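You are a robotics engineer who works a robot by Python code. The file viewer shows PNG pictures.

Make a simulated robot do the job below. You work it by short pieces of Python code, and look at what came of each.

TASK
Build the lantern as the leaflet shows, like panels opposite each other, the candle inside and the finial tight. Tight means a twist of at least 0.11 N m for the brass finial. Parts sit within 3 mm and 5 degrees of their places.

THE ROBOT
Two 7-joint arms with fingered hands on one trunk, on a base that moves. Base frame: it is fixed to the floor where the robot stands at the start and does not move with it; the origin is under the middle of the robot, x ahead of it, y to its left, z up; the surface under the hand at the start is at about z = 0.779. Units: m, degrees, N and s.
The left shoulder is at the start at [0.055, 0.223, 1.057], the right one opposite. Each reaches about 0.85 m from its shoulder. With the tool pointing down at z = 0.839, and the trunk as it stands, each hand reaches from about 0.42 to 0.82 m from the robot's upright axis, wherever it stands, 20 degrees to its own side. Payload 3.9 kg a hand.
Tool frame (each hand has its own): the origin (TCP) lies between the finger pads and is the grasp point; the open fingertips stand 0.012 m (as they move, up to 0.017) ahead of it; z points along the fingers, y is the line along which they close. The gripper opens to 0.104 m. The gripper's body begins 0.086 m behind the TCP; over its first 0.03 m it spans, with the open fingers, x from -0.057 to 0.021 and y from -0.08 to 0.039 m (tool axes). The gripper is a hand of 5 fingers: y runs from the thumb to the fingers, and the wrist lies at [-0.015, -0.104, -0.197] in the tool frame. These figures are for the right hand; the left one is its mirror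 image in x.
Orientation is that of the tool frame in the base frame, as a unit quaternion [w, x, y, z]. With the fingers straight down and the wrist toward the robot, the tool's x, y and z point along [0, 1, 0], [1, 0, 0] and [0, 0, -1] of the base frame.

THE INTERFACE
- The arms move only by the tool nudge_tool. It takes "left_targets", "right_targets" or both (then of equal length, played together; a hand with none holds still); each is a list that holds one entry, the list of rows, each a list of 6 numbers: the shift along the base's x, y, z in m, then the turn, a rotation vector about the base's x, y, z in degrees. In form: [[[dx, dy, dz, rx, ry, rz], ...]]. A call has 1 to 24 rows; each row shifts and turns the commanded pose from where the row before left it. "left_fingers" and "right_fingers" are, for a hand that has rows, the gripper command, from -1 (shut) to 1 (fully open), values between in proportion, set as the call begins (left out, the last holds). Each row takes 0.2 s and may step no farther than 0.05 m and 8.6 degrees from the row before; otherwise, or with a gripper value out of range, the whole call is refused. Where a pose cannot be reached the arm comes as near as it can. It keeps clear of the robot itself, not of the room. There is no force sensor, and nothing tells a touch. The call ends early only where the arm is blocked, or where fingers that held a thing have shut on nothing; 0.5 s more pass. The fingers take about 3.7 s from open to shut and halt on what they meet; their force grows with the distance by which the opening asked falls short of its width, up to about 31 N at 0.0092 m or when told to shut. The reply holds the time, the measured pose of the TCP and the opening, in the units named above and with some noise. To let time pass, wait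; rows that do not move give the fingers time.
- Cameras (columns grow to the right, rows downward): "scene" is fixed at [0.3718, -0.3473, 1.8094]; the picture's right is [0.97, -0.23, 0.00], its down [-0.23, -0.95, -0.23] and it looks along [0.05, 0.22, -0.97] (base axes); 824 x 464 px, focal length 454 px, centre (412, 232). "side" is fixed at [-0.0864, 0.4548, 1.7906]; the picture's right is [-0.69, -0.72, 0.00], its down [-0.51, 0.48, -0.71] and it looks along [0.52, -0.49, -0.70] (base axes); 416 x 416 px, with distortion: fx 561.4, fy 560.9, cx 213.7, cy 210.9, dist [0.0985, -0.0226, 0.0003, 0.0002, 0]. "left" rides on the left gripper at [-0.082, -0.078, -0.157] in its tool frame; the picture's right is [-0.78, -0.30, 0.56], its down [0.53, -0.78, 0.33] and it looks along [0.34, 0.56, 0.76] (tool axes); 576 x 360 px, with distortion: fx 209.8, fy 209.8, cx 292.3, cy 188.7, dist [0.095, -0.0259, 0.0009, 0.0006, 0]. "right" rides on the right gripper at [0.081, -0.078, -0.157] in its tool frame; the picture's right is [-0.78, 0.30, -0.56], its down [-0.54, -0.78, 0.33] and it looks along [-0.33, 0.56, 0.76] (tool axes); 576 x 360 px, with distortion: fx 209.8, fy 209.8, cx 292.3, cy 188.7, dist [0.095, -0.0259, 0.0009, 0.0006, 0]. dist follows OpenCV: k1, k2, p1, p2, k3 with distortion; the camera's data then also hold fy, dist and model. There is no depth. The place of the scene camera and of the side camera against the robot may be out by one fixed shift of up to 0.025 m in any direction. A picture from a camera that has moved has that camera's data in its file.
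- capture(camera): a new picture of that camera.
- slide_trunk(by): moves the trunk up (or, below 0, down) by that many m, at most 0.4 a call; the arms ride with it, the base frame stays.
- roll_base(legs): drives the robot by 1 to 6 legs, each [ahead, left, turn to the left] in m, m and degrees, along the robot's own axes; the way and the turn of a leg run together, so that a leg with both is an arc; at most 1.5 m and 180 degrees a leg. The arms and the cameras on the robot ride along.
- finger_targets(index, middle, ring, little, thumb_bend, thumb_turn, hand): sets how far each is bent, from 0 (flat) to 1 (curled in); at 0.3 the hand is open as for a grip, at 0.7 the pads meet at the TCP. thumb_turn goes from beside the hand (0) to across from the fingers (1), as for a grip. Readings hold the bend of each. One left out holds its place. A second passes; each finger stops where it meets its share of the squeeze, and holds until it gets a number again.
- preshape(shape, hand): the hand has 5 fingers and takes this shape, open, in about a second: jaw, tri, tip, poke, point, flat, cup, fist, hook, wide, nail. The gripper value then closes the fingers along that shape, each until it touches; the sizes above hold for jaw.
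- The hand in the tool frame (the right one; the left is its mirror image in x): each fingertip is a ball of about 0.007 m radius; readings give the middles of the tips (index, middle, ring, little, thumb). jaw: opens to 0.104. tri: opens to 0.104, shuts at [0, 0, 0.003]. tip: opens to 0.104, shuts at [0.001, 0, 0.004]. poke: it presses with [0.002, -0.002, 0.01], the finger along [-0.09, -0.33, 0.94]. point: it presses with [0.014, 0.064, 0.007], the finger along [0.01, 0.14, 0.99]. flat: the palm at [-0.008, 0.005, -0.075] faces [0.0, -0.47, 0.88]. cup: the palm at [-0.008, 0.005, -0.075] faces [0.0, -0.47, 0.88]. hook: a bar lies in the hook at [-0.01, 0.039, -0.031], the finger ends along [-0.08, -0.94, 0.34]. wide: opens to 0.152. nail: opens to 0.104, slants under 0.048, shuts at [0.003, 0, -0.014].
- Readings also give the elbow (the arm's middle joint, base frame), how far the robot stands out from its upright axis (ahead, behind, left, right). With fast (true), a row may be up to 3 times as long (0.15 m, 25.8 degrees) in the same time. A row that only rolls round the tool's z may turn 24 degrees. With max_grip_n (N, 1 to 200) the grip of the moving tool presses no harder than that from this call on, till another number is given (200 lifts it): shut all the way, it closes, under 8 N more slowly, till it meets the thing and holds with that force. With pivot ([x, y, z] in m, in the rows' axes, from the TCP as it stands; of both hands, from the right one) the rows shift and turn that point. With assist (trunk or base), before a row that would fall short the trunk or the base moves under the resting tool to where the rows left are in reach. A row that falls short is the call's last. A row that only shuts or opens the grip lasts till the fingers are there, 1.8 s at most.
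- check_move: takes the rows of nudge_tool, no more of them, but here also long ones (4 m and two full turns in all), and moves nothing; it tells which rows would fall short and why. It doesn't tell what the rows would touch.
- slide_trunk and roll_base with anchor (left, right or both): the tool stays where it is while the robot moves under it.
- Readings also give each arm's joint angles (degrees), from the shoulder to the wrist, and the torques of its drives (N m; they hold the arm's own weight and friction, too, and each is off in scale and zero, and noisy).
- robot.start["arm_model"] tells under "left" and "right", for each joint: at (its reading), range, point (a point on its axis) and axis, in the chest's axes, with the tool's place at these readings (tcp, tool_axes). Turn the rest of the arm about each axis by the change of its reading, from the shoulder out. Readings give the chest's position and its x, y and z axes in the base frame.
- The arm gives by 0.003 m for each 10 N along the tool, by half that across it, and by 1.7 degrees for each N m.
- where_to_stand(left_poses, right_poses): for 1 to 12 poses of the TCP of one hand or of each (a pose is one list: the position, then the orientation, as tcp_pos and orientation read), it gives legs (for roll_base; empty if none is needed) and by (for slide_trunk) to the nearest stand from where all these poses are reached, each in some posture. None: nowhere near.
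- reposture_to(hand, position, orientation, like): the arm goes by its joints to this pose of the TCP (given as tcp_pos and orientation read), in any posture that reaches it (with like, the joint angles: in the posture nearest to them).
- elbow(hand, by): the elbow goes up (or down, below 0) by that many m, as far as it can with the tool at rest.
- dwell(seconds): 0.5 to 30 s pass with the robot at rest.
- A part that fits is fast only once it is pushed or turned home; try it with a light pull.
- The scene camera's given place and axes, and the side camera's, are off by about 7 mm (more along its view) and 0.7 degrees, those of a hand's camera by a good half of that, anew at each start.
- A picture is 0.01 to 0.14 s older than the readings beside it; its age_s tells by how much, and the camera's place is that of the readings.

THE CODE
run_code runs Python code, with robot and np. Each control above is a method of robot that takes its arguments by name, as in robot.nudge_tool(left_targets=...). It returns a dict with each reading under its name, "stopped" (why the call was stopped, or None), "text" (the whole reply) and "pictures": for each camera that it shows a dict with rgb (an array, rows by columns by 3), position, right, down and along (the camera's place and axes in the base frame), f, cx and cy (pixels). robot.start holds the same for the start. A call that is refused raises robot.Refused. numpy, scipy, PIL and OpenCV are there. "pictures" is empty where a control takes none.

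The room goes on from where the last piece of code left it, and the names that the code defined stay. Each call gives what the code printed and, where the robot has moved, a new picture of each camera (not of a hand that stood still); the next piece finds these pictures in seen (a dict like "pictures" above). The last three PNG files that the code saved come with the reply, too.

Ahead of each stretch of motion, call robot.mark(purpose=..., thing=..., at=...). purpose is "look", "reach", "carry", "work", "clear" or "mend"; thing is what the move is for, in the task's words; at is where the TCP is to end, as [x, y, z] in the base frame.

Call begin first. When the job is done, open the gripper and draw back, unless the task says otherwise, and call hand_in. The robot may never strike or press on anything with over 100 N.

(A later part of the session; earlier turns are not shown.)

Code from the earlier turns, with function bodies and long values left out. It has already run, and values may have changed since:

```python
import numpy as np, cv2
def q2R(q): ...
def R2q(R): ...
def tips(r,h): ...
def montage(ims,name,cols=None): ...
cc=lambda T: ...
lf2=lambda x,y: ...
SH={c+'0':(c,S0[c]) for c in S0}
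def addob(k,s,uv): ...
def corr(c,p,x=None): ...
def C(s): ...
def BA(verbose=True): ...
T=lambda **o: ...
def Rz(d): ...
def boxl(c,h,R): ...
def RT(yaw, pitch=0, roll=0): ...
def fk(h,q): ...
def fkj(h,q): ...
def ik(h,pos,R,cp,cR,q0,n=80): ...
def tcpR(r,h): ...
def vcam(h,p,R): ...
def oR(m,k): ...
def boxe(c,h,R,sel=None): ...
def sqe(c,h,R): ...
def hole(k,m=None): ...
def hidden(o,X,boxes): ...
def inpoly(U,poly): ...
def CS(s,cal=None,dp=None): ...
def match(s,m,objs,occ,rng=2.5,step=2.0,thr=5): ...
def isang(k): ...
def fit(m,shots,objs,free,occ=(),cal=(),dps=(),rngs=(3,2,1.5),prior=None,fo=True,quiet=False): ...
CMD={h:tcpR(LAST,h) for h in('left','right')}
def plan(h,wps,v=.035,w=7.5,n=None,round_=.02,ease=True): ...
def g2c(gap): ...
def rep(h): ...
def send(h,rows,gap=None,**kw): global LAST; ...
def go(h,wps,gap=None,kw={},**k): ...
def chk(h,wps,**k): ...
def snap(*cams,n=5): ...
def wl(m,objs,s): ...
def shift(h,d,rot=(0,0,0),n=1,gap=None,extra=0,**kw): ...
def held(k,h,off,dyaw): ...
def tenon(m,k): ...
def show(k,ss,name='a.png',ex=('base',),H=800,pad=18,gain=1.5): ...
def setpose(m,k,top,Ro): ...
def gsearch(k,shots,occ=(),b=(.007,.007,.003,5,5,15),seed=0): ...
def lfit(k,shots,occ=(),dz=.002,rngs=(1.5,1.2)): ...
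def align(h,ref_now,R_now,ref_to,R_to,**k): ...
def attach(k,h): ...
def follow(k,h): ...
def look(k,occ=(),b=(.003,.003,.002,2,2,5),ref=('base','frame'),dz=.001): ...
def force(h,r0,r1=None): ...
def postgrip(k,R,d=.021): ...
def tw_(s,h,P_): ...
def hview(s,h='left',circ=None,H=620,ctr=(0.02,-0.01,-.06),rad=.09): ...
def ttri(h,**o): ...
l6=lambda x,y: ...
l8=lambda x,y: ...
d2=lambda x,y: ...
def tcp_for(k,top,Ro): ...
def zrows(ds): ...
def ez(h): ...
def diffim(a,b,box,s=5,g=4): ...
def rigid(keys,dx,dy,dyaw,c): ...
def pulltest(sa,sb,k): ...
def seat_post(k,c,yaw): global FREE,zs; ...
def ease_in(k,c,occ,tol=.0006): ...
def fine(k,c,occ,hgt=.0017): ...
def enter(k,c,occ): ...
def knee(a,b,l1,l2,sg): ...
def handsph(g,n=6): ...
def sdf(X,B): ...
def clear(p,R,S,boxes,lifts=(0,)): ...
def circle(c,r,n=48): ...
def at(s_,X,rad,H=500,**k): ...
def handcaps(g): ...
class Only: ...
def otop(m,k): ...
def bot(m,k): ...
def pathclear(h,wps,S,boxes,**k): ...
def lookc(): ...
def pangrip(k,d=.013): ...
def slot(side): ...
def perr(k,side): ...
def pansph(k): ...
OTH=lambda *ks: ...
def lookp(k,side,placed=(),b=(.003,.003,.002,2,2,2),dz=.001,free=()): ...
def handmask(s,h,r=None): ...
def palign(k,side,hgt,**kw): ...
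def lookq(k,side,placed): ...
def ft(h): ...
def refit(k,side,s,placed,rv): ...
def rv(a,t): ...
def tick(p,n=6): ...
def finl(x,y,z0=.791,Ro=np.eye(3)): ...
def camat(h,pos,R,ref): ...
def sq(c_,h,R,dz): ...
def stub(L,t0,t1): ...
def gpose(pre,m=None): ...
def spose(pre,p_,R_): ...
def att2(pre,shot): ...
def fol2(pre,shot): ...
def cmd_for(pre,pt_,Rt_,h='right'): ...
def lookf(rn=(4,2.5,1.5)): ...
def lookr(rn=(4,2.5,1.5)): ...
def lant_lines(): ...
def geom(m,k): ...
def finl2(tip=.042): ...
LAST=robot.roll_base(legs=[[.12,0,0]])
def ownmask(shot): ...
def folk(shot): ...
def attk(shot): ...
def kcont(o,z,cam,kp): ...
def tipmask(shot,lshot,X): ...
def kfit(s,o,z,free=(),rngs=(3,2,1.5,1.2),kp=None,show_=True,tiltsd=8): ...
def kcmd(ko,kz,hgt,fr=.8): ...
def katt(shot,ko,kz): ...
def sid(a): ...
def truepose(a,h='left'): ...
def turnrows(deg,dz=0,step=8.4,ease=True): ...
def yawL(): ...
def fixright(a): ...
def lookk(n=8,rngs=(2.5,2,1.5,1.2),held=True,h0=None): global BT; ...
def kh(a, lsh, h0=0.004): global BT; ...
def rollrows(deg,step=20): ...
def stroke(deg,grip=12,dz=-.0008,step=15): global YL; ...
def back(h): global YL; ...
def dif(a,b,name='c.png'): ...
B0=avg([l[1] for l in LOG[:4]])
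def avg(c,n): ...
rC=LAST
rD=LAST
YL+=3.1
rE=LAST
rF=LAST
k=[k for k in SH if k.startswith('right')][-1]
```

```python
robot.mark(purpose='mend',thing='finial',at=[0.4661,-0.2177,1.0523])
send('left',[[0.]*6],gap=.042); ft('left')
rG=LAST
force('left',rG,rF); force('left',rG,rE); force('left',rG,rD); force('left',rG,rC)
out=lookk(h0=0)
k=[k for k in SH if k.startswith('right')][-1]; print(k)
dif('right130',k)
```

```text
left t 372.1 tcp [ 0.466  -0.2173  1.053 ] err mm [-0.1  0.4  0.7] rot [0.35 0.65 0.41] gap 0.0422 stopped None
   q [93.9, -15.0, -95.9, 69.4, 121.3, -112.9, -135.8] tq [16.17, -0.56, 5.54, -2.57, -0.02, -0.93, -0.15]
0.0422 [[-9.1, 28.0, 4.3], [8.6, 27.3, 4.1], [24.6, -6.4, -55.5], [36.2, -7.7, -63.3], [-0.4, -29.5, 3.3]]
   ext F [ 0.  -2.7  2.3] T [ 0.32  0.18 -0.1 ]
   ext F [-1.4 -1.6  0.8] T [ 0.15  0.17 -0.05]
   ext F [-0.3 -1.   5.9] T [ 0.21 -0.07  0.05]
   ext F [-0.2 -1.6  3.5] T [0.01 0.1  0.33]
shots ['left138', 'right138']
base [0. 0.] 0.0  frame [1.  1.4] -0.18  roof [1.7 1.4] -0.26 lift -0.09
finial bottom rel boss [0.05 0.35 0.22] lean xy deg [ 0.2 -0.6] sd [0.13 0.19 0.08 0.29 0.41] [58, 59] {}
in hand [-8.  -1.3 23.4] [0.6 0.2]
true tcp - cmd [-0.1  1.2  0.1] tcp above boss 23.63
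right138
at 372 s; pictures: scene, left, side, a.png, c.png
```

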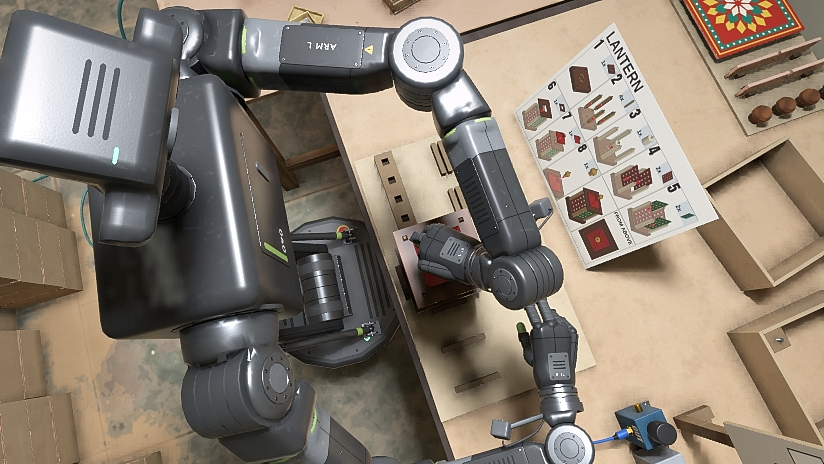

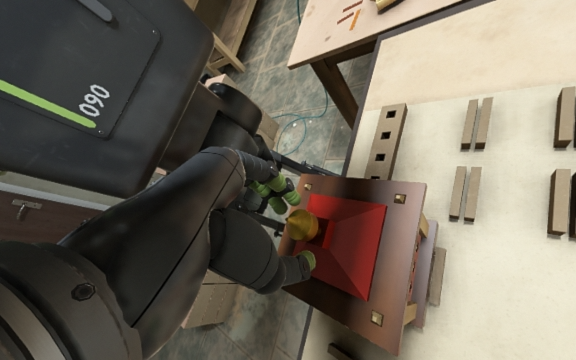

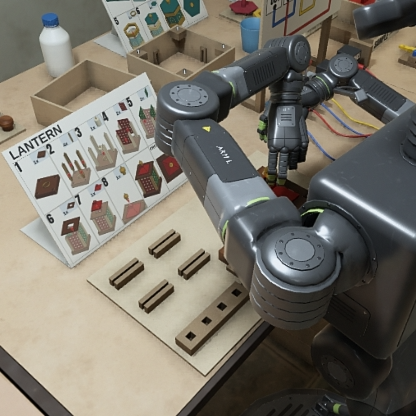

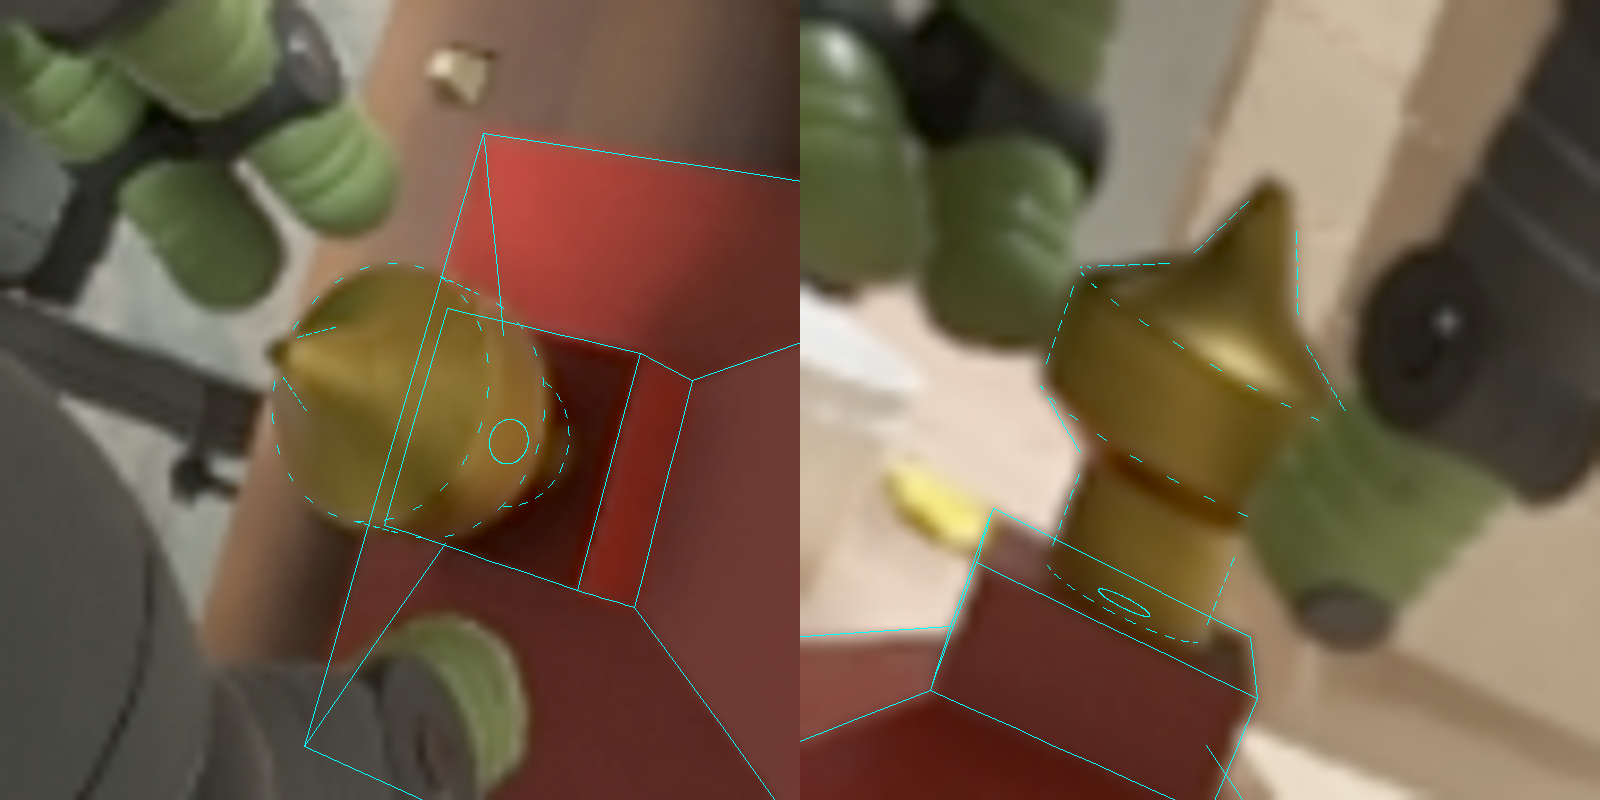

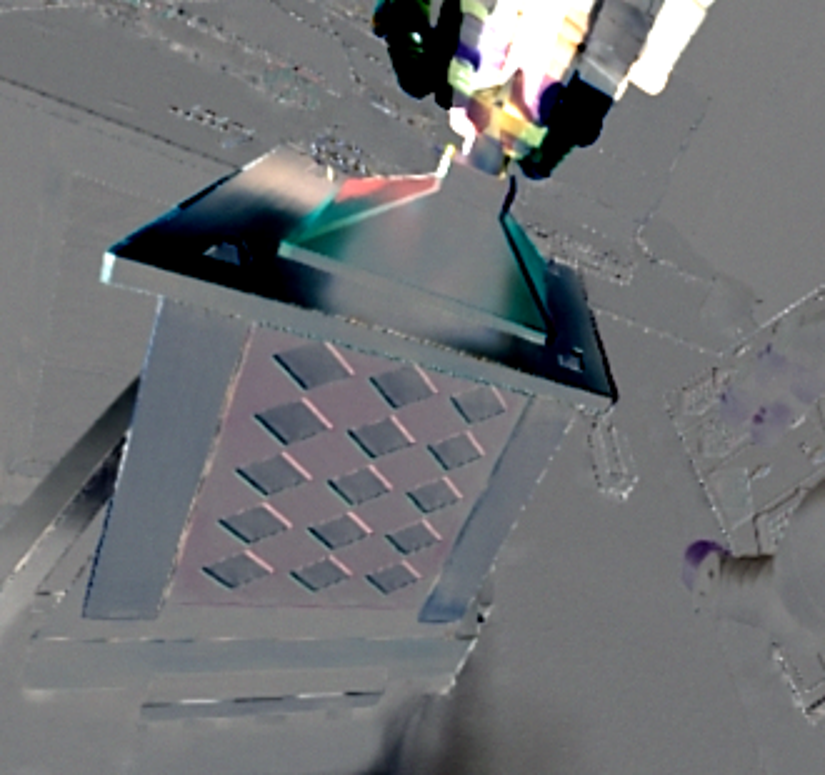

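```python
robot.mark(purpose='mend',thing='finial',at=[0.4724,-0.2132,1.0541])
d=np.array([0.4724,-0.21325,1.0541])-CMD['left'][0]; dy=-200-YL
send('left',[[*map(float,d*a),0.,0.,float(dy*a)] for a in (.13,.24,.26,.24,.13)]); YL=-200.
rH0=LAST
send('left',[[0.]*6],gap=0,max_grip_n=12); ft('left')
rH1=LAST
robot.mark(purpose='work',thing='finial',at=[0.4713,-0.2149,1.0517])
d=np.array([0.4713,-0.2149,1.0517])-CMD['left'][0]
send('left',[[*map(float,d*a),0.,0.,-b] for a,b in ((.45,1.),(.4,2.),(.15,2.5),(0,2.5),(0,2.))],max_grip_n=24); YL=-210.; ft('left')
rH=LAST
force('left',B0,rH); force('left',rH0,rH)
out=lookk(h0=0)
k=[k for k in SH if k.startswith('right')][-1]; print(k)
dif('right138',k)
```

```text
left t 373.4 tcp [ 0.4725 -0.213   1.0522] err mm [ 0.1  0.3 -1.9] rot [0.08 0.48 0.62] gap 0.0426 stopped None
   q [92.6, -8.7, -94.3, 70.9, 126.9, -104.6, -116.8] tq [16.48, -0.53, 6.36, -2.16, 0.21, -0.66, -0.13]
left t 375.4 tcp [ 0.4727 -0.2132  1.0522] err mm [ 0.3  0.  -1.9] rot [0.15 0.38 0.46] gap 0.0206 stopped None
   q [92.6, -8.7, -94.3, 70.8, 126.8, -104.7, -117.0] tq [16.85, -0.36, 6.19, -1.95, 0.16, -0.66, -0.13]
0.0206 [[-9.6, 16.4, 4.8], [9.2, 16.7, 2.5], [24.4, -7.5, -59.9], [36.4, -7.6, -66.1], [-0.1, -19.0, 2.5]]
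left t 376.7 tcp [ 0.4705 -0.2156  1.0536] err mm [-0.8 -0.7  1.9] rot [0.08 0.31 0.67] gap 0.0182 stopped None
   q [93.8, -11.5, -95.7, 69.6, 125.6, -107.9, -125.1] tq [15.32, -1.0, 4.51, -1.99, -0.21, -0.48, -0.41]
0.0182 [[-9.6, 16.4, 4.8], [8.7, 13.6, 2.3], [24.6, -4.7, -65.1], [37.3, -5.7, -69.9], [-2.6, -17.7, 3.2]]
   ext F [ 0.2 -0.8  2.7] T [ 0.27 -0.03  0.07]
   ext F [-0.5 -0.5  5.9] T [ 0.02 -0.13  0.24]
shots ['left139', 'right139']
base [0. 0.] 0.0  frame [0.4 0.7] -1.13  roof [1.3 0.5] -1.15 lift 0.13
finial bottom rel boss [-0.07 -0.02  0.17] lean xy deg [0.2 0.4] sd [0.11 0.24 0.08 0.24 0.46] [41, 54] {}
in hand [-2.1 -0.6 23.4] [-0.4  0.8]
true tcp - cmd [-0.9  0.4  0.9] tcp above boss 23.63
right139
at 377 s; pictures: scene, left, side, a.png, c.png
```

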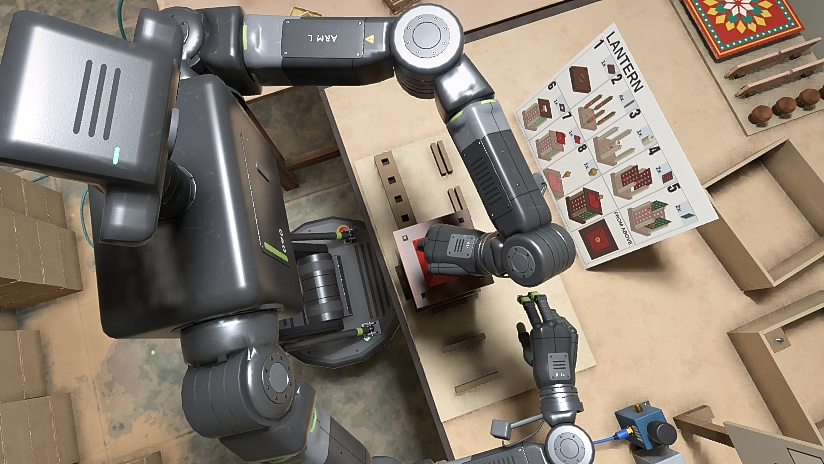

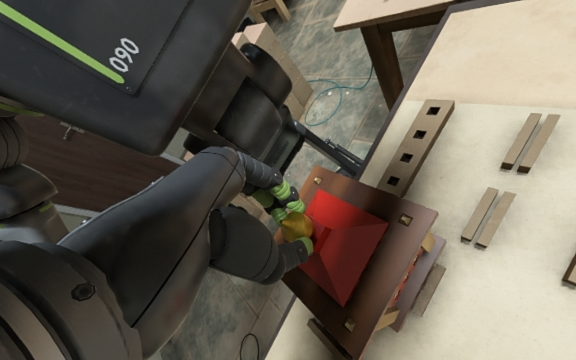

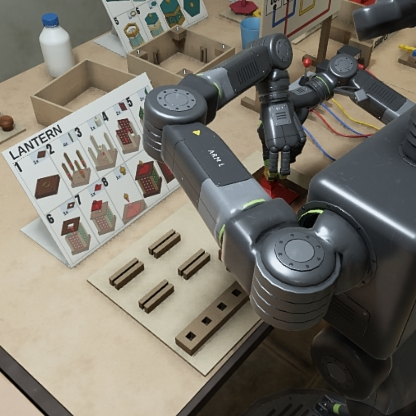

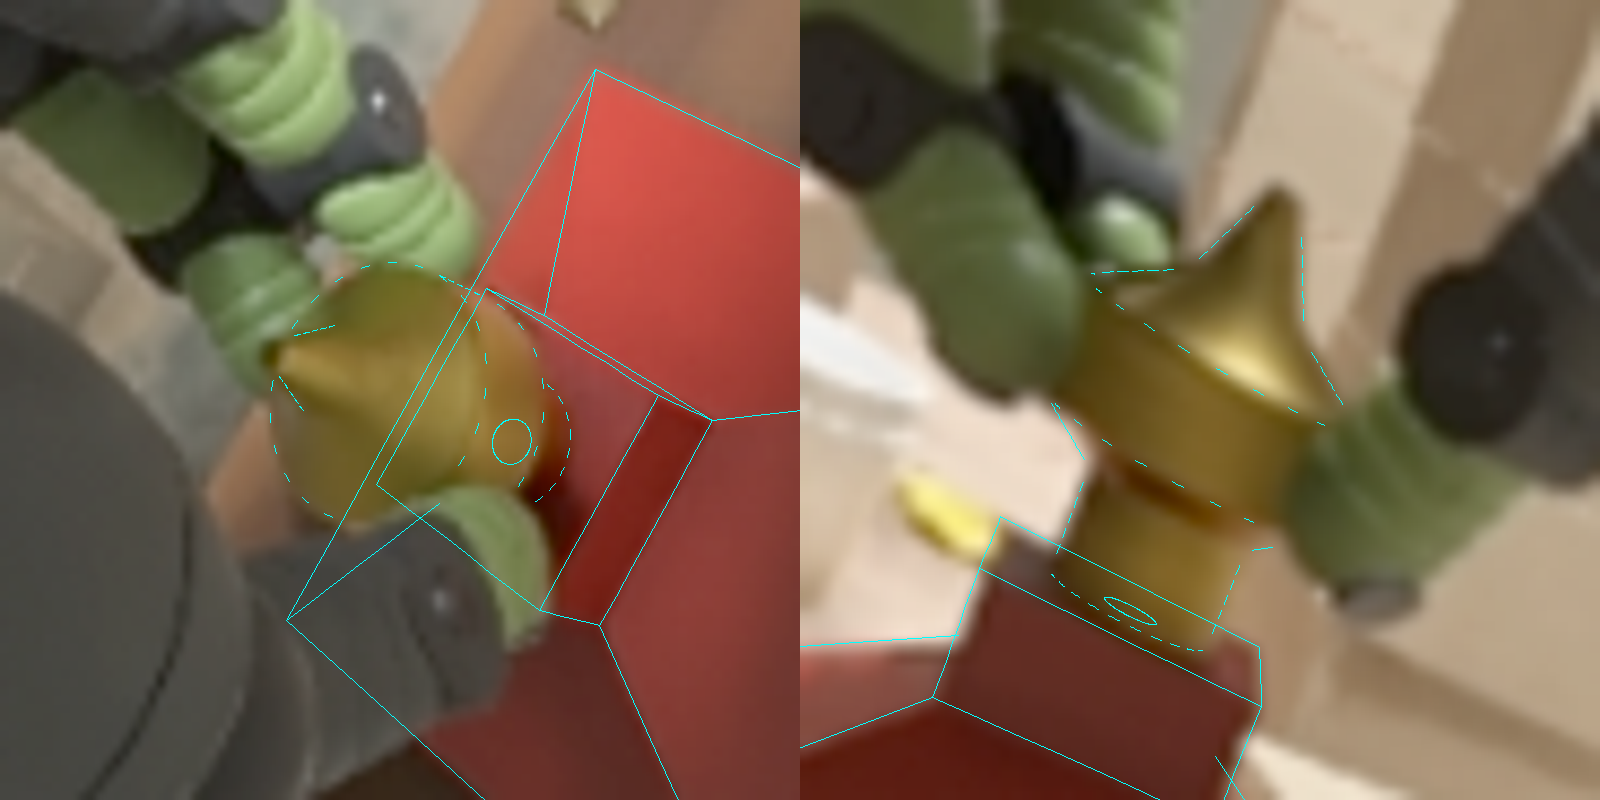

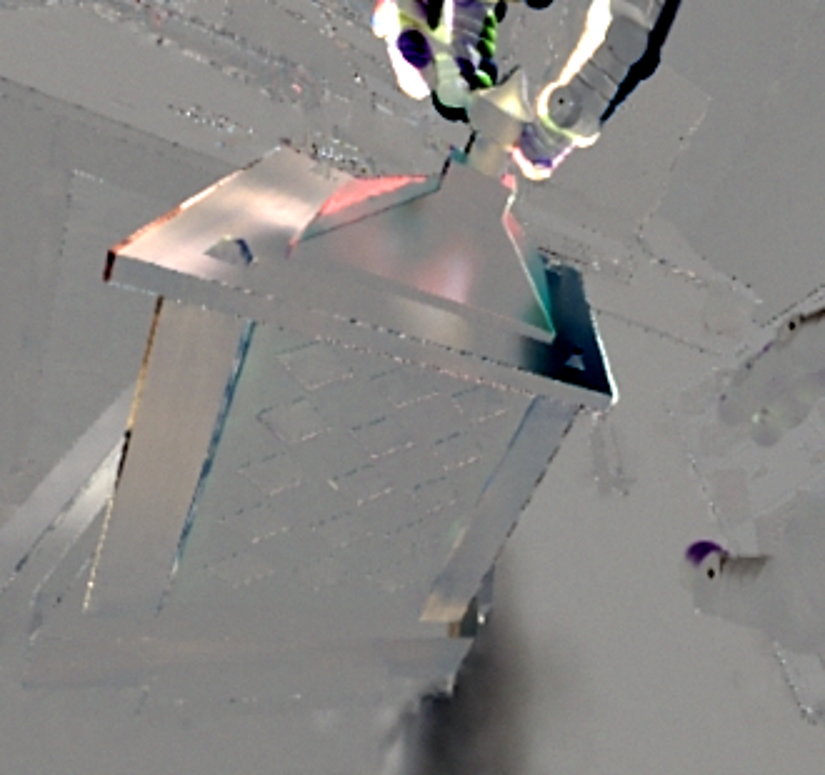

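```python
robot.mark(purpose='work',thing='finial',at=[0.4707,-0.2149,1.0515])
send('left',[[-.0006*a,0.,-.0002*a,0.,0.,-11*a] for a in (.18,.32,.32,.18)]); YL-=11; ft('left')
rI=LAST
force('left',B0,rI); force('left',rH,rI)
out=lookk(h0=0)
k=[k for k in SH if k.startswith('right')][-1]; print(k)
dif('right139',k)
```

```text
left t 378.0 tcp [ 0.4712 -0.2154  1.0545] err mm [ 0.5 -0.5  3. ] rot [0.27 0.5  0.9 ] gap 0.0166 stopped None
   q [93.9, -14.1, -95.7, 68.7, 122.1, -112.3, -133.6] tq [15.7, -1.24, 4.58, -2.5, -0.26, -0.78, -0.43]
0.0166 [[-9.1, 15.7, 4.3], [10.5, 12.8, 2.2], [24.6, -4.7, -65.1], [37.3, -5.7, -69.9], [-4.6, -16.6, 2.9]]
   ext F [-1.6 -0.1  1.5] T [-0.06 -0.27  0.19]
   ext F [-1.6  0.8 -1.2] T [-0.3  -0.23  0.09]
shots ['left140', 'right140']
base [0. 0.] 0.0  frame [0.9 0.3] -1.74  roof [1.1 0.1] -3.45 lift 0.12
finial bottom rel boss [-0.37  0.45  0.24] lean xy deg [ 0.5 -0.6] sd [0.11 0.26 0.1  0.25 0.56] [39, 50] {}
in hand [-1.8  0.6 23.5] [0.3 0.1]
true tcp - cmd [-0.   0.1  1.1] tcp above boss 23.71
right140
at 378 s; pictures: scene, left, side, a.png, c.png
```

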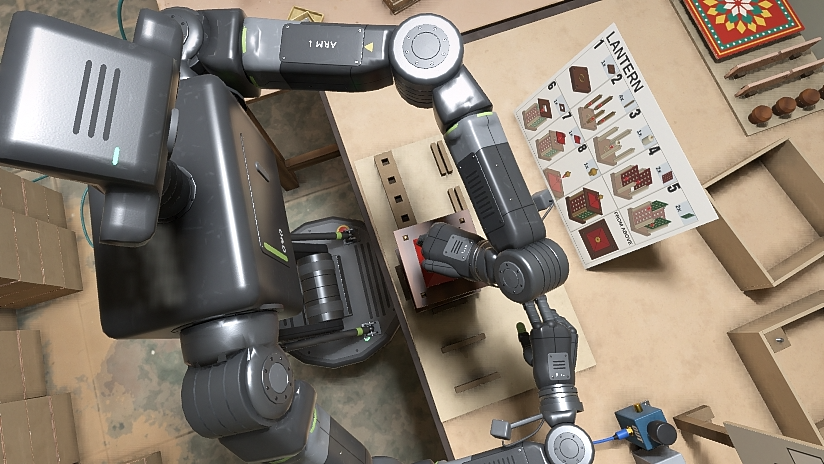

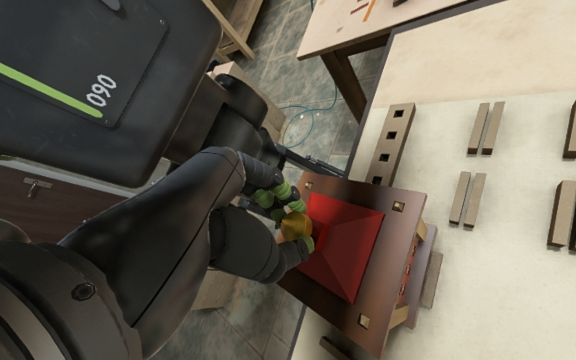

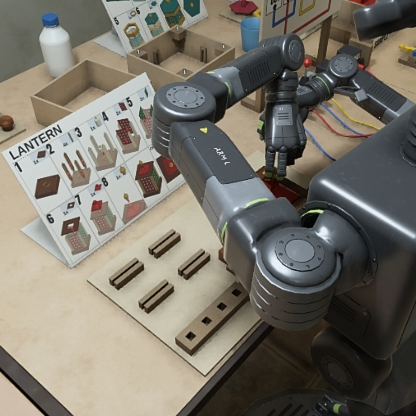

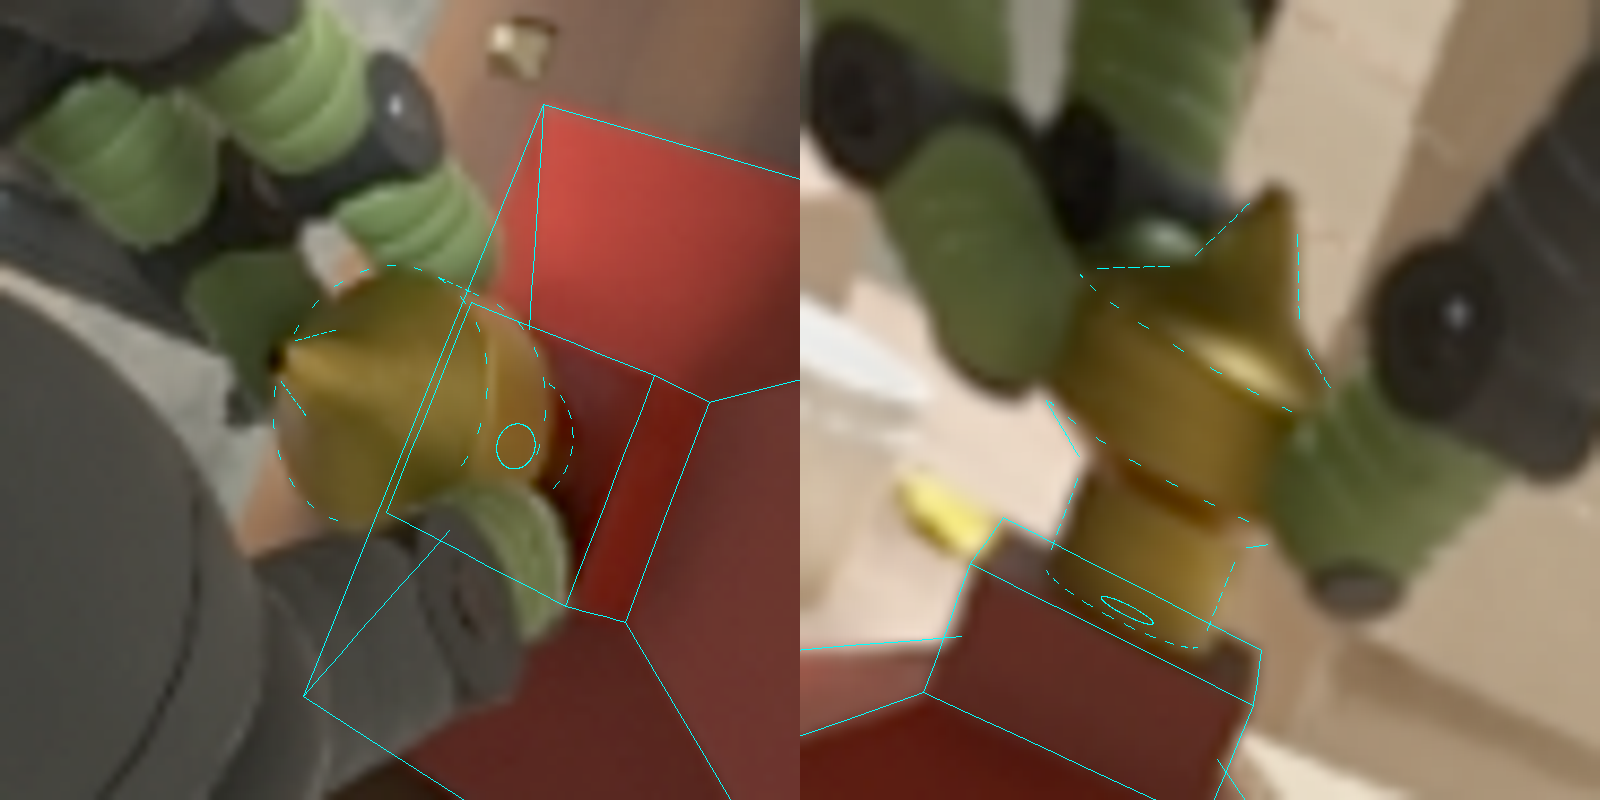

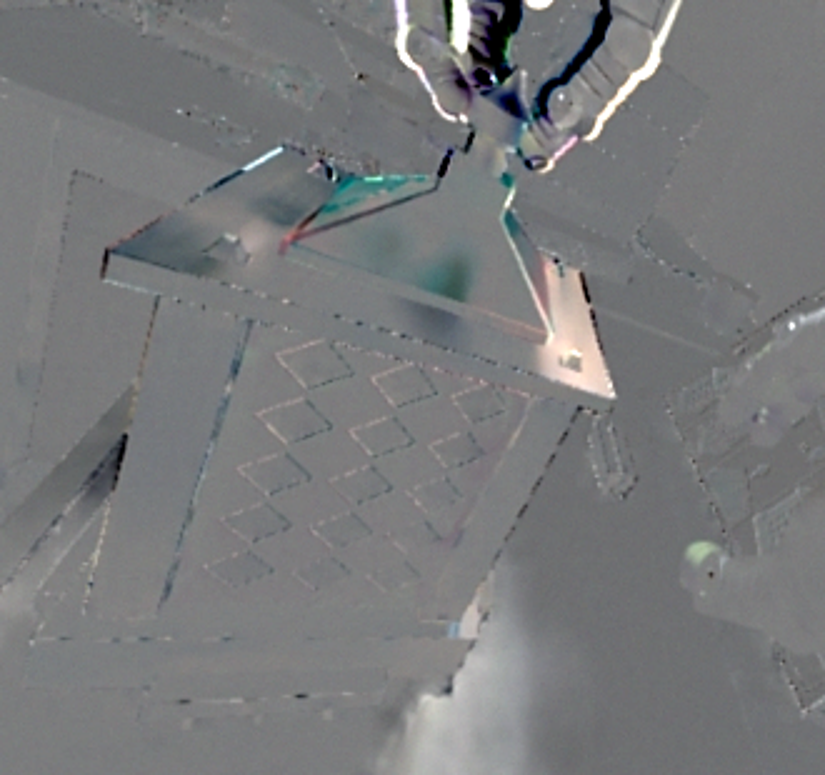

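```python
robot.mark(purpose='work',thing='finial',at=[0.4701,-0.2148,1.0514])
send('left',[[-.0006*a,.0001*a,-.0001*a,0.,0.,-10*a] for a in (.18,.32,.32,.18)]); YL-=10; ft('left')
rJ=LAST
force('left',B0,rJ); force('left',rG,rJ)
out=lookk(h0=0)
k=[k for k in SH if k.startswith('right')][-1]; print(k)
dif('right140',k)
```

```text
left t 379.2 tcp [ 0.4685 -0.2158  1.0531] err mm [-1.6 -1.   1.7] rot [0.68 0.48 1.35] gap 0.0169 stopped None
   q [94.0, -15.8, -95.8, 69.3, 118.8, -115.4, -140.8] tq [14.72, -1.41, 4.66, -2.47, -0.3, -0.52, -0.56]
0.0169 [[-7.8, 17.0, 4.4], [10.5, 12.8, 2.2], [24.6, -4.7, -65.1], [37.3, -5.7, -69.9], [-4.9, -16.9, 1.8]]
   ext F [-1.9  0.7  2.9] T [-0.07 -0.35  0.25]
   ext F [-1.2  1.3  4.7] T [-0.09 -0.21  0.35]
shots ['left141', 'right141']
base [0. 0.] 0.0  frame [0.1 0.4] -2.03  roof [0.2 0.3] -3.64 lift 0.06
finial bottom rel boss [-0.36  0.69  0.33] lean xy deg [ 0.5 -0.9] sd [0.11 0.24 0.1  0.25 0.5 ] [40, 55] {}
in hand [-1.8  0.7 23.3] [0.3 0. ]
true tcp - cmd [-0.5  0.4  1.1] tcp above boss 23.58
right141
at 379 s; pictures: scene, left, side, a.png, c.png
```

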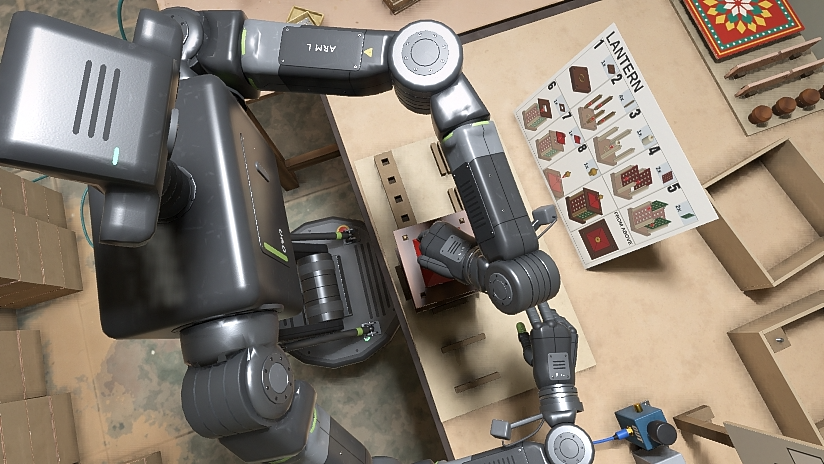

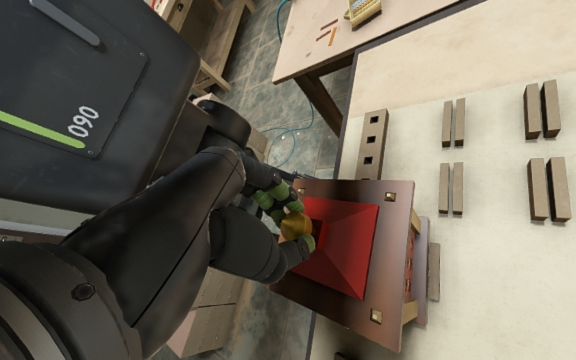

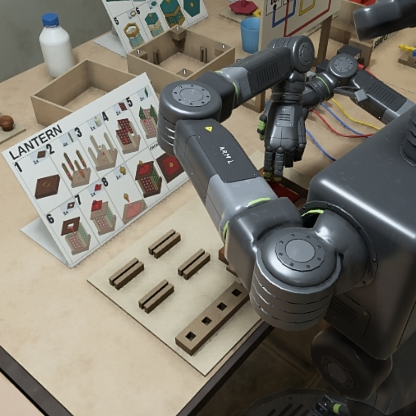

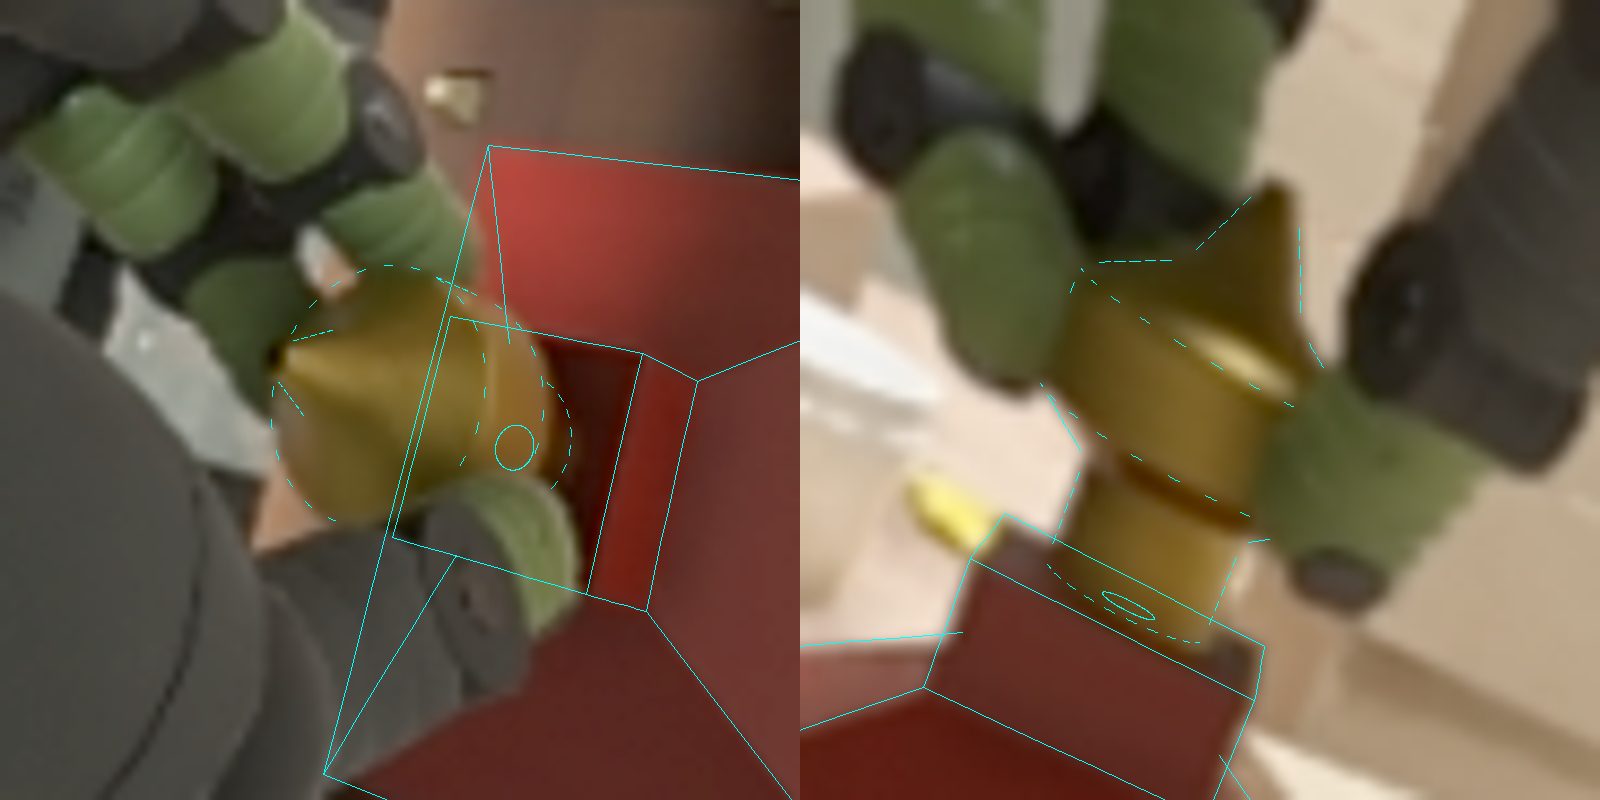

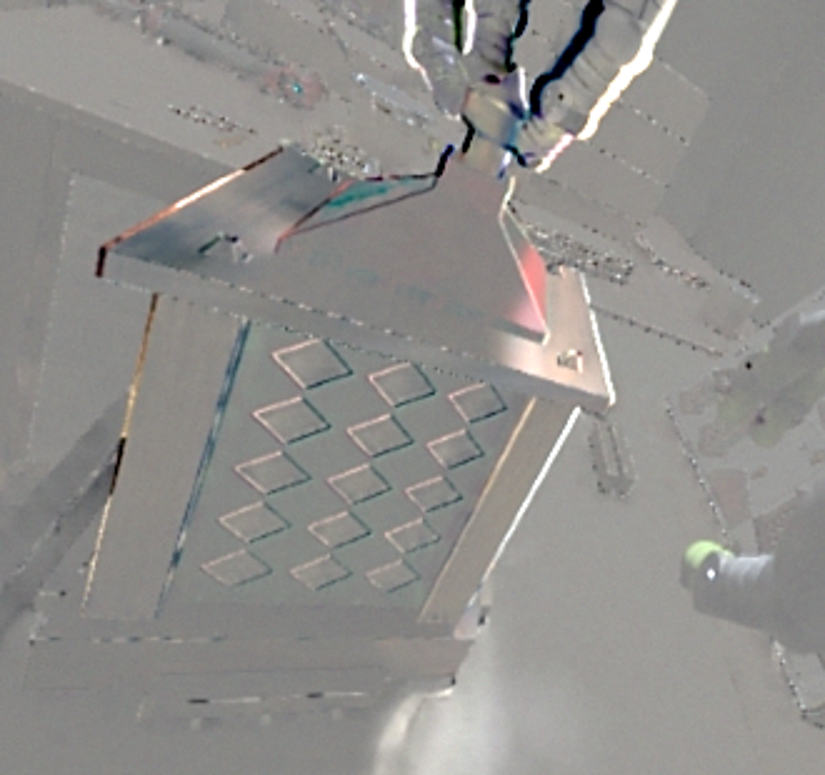

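```python
robot.mark(purpose='clear',thing='finial',at=[0.4701,-0.2150,1.0514])
send('left',[[0.,-.0002*a,0.,0.,0.,7.5*a] for a in (.3,.45,.25)]); YL+=7.5; ft('left')
force('left',rG,LAST)
send('left',[[0.]*6],gap=.045); ft('left')
rK=LAST
force('left',rK,rJ)
out=lookk(h0=0)
k=[k for k in SH if k.startswith('right')][-1]; print(k)
dif('right138',k)
```

```text
left t 380.2 tcp [ 0.4684 -0.2154  1.053 ] err mm [-1.7 -0.4  1.6] rot [0.13 0.56 0.94] gap 0.0163 stopped None
   q [94.1, -14.2, -95.8, 69.2, 121.7, -112.8, -135.5] tq [14.24, -0.59, 4.69, -1.61, -0.21, -0.52, -0.47]
0.0163 [[-10.6, 16.0, 3.8], [10.5, 12.8, 2.2], [24.6, -4.7, -65.1], [37.3, -5.7, -69.9], [-1.2, -17.0, 3.6]]
   ext F [ 1.6 -1.7  5.2] T [0.44 0.17 0.22]
left t 381.9 tcp [ 0.4695 -0.216   1.0516] err mm [-0.6 -1.   0.2] rot [0.04 0.77 0.53] gap 0.0462 stopped None
   q [93.9, -14.4, -95.9, 69.2, 121.4, -112.8, -135.9] tq [16.25, -0.26, 5.51, -2.36, -0.02, -0.94, -0.18]
0.0462 [[-9.4, 30.1, 3.2], [8.5, 28.9, 3.6], [24.4, -7.6, -55.4], [35.5, -8.4, -62.7], [0.1, -29.0, 3.0]]
   ext F [-1.6  2.2  4.7] T [-0.27 -0.28  0.33]
shots ['left142', 'right142']
base [0. 0.] 0.0  frame [0.6 0.8] -0.79  roof [0.7 0.8] -2.41 lift -0.05
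finial bottom rel boss [-0.  -0.1  0.1] lean xy deg [0.1 0.1] sd [0.14 0.19 0.08 0.3  0.4 ] [58, 70] {}
in hand [-3.3  0.2 22. ] [0.4 0.7]
true tcp - cmd [-0.8 -0.2 -0.5] tcp above boss 22.13
right142
at 382 s; pictures: scene, left, side, a.png, c.png
```

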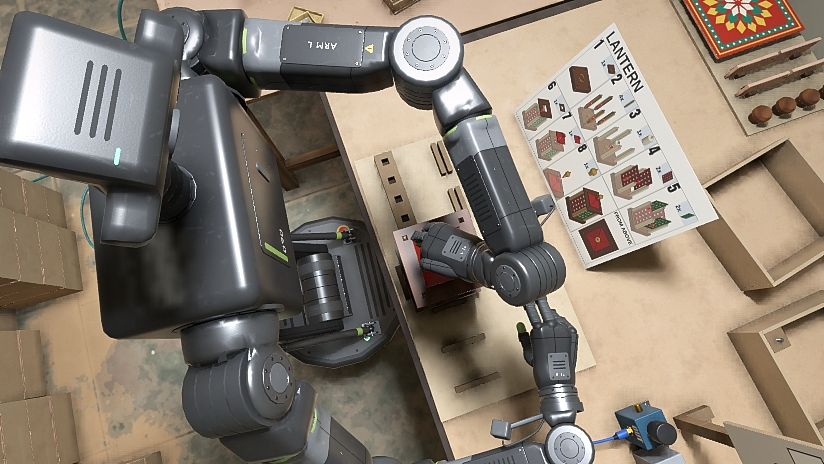

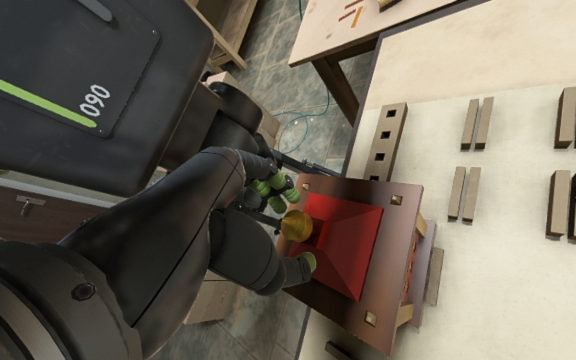

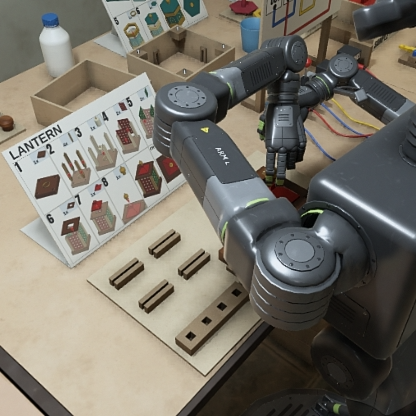

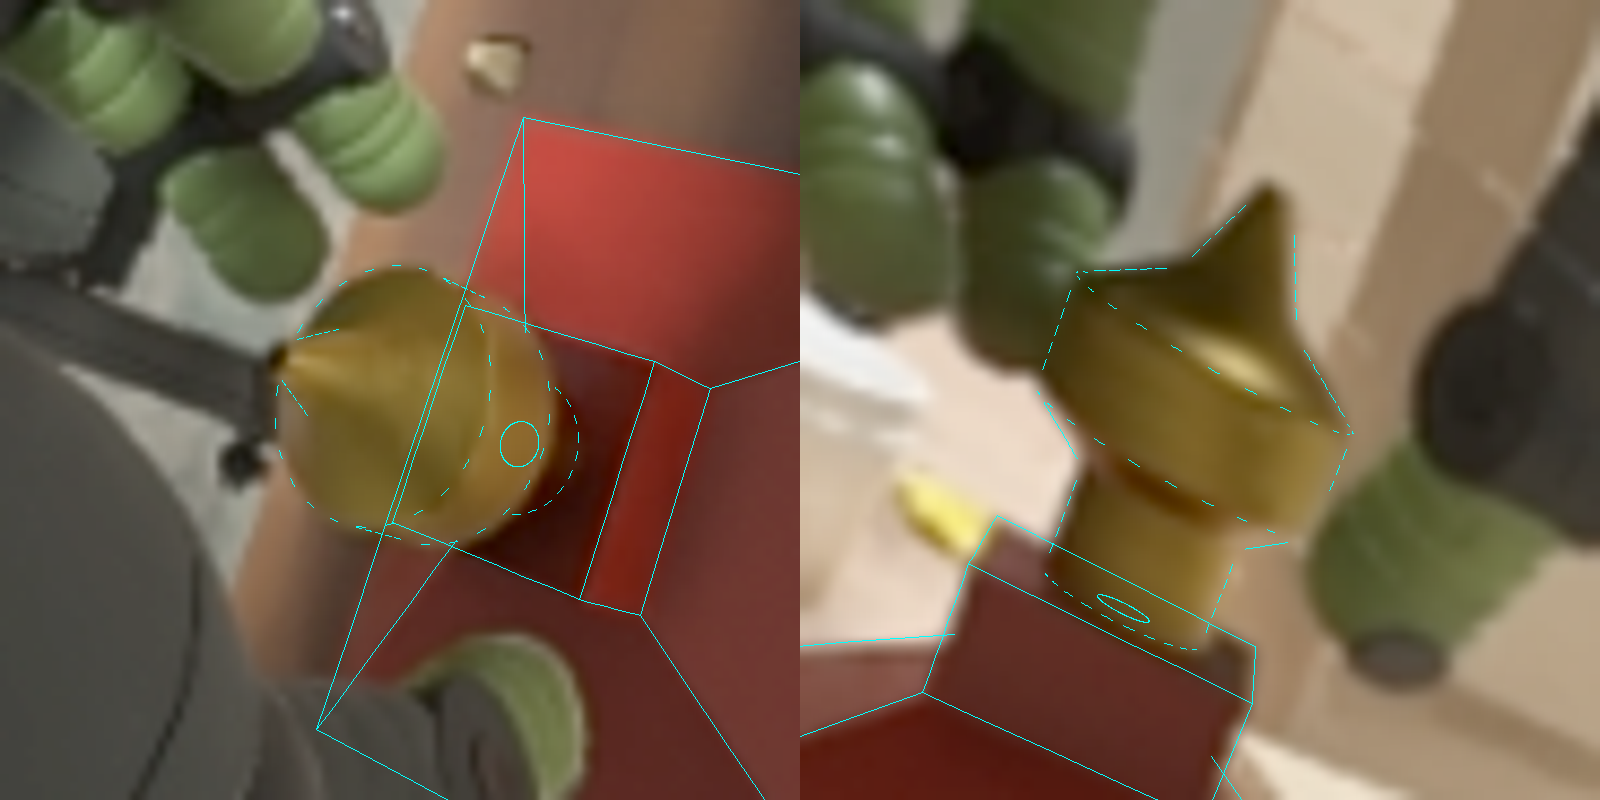

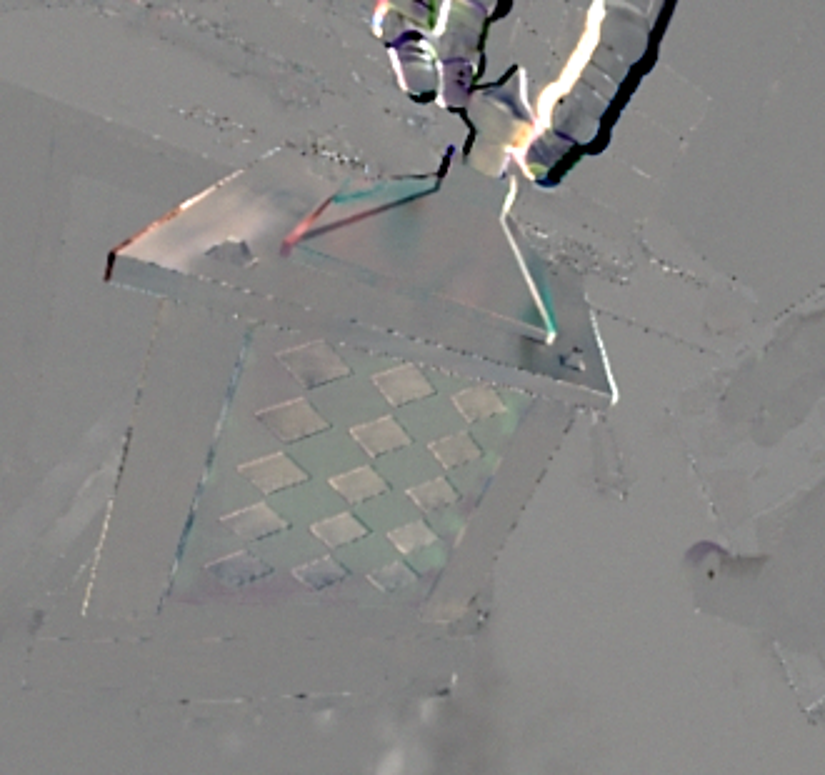

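```python
n=17
s=np.linspace(0,1,n+1); ss=lambda u:(lambda v:v*v*(3-2*v))(np.clip(u,0,1))
w=np.minimum(1,np.minimum(np.arange(1,n+1),np.arange(n,0,-1))/3.); cw=np.r_[0,np.cumsum(w)/w.sum()]
PL=np.c_[0.02*ss((s-.3)/.7),0.22*ss((s-.3)/.7),0.07*ss(s/.42)]
rowsL=[[*map(float,PL[i+1]-PL[i]),0.,0.,float(125*(cw[i+1]-cw[i]))] for i in range(n)]
PR=np.outer(ss(s/.7),[0.01,-0.08,0.06])
rowsR=[[*map(float,PR[i+1]-PR[i]),0.,0.,0.] for i in range(n)]
print(np.round(rowsL,4))
print(robot.check_move(left_targets=[rowsL],right_targets=[rowsR])['text'])
pR,RR=CMD['right']; print(pR,RR.round(2))
for y in (-.068,.074): 
    t=pR+RR@[0,y,0.005]; print(t.round(3), (Rz(-4.98)@(t-[.4704,-.2133,0])).round(3))
```

```text
[[0.     0.     0.0037 0.     0.     2.7778]
 [0.     0.     0.0097 0.     0.     5.5556]
 [0.     0.     0.0133 0.     0.     8.3333]
 [0.     0.     0.0146 0.     0.     8.3333]
 [0.     0.     0.0136 0.     0.     8.3333]
 [0.0003 0.0036 0.0103 0.     0.     8.3333]
 [0.001  0.0114 0.0047 0.     0.     8.3333]
 [0.0016 0.0178 0.0001 0.     0.     8.3333]
 [0.0021 0.0226 0.     0.     0.     8.3333]
 [0.0023 0.0258 0.     0.     0.     8.3333]
 [0.0025 0.0274 0.     0.     0.     8.3333]
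 [0.0025 0.0275 0.     0.     0.     8.3333]
 [0.0024 0.026  0.     0.     0.     8.3333]
 [0.0021 0.023  0.     0.     0.     8.3333]
 [0.0017 0.0183 0.     0.     0.     8.3333]
 [0.0011 0.0122 0.     0.     0.     5.5556]
 [0.0004 0.0044 0.     0.     0.     2.7778]]
every row is in reach
left fingertips at the last pose, as now bent (base frame): [[0.476, -0.024, 1.118], [0.494, -0.025, 1.117], [0.515, 0.009, 1.176], [0.526, 0.008, 1.184], [0.493, 0.035, 1.117]]
right fingertips at the last pose, as now bent (base frame): [[0.589, -0.403, 1.073], [0.606, -0.406, 1.071], [0.613, -0.473, 1.095], [0.624, -0.481, 1.097], [0.584, -0.449, 1.038]]
[ 0.5826 -0.3491  0.997 ] [[-0.97  0.25  0.02]
 [ 0.2   0.76  0.62]
 [ 0.14  0.6  -0.79]]
[ 0.566 -0.398  0.952] [ 0.079 -0.192  0.952]
[ 0.601 -0.29   1.038] [ 0.123 -0.088  1.038]
at 382 s; pictures: scene, side
```

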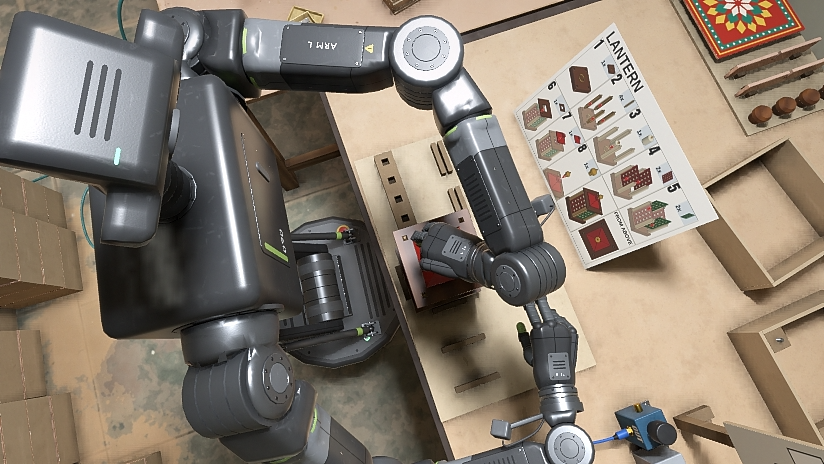

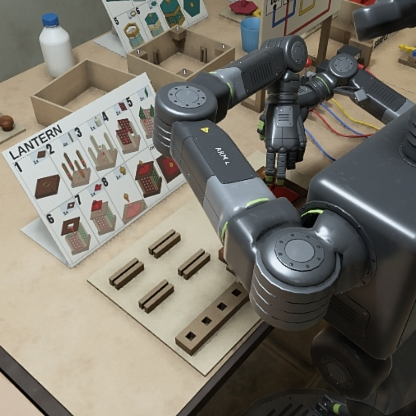

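```python
PR=np.outer(ss(s/.7),[0.0,-0.07,0.06])
rowsR=[[*map(float,PR[i+1]-PR[i]),0.,0.,0.] for i in range(n)]
robot.mark(purpose='clear',thing='lantern',at=[0.490,0.005,1.121])
LAST=robot.nudge_tool(left_targets=[rowsL],right_targets=[rowsR],left_fingers=1,right_fingers=1)
print(LAST['stopped'],LAST['left_tcp_pos'],LAST['right_tcp_pos'],LAST['left_finger_gap'],LAST['right_finger_gap'])
for h in ('left','right'): CMD[h]=tcpR(LAST,h)
from PIL import Image
FS={c:avg(c,4) for c in ('scene','side','left','right')}
def crop(c,box,z): 
    im=Image.fromarray(FS[c]['rgb']).crop(box); return im.resize((im.width*z,im.height*z),Image.BICUBIC)
crop('scene',(370,185,530,345),6).save('f1.png')
crop('right',(60,40,380,360),3).save('f2.png')
crop('side',(200,120,360,300),5).save('f3.png')
```

```text
None [0.4891, 0.0048, 1.1203] [0.5806, -0.417, 1.0595] 0.1021 0.0965
at 387 s; pictures: scene, right, left, side, f1.png, f2.png, f3.png
```

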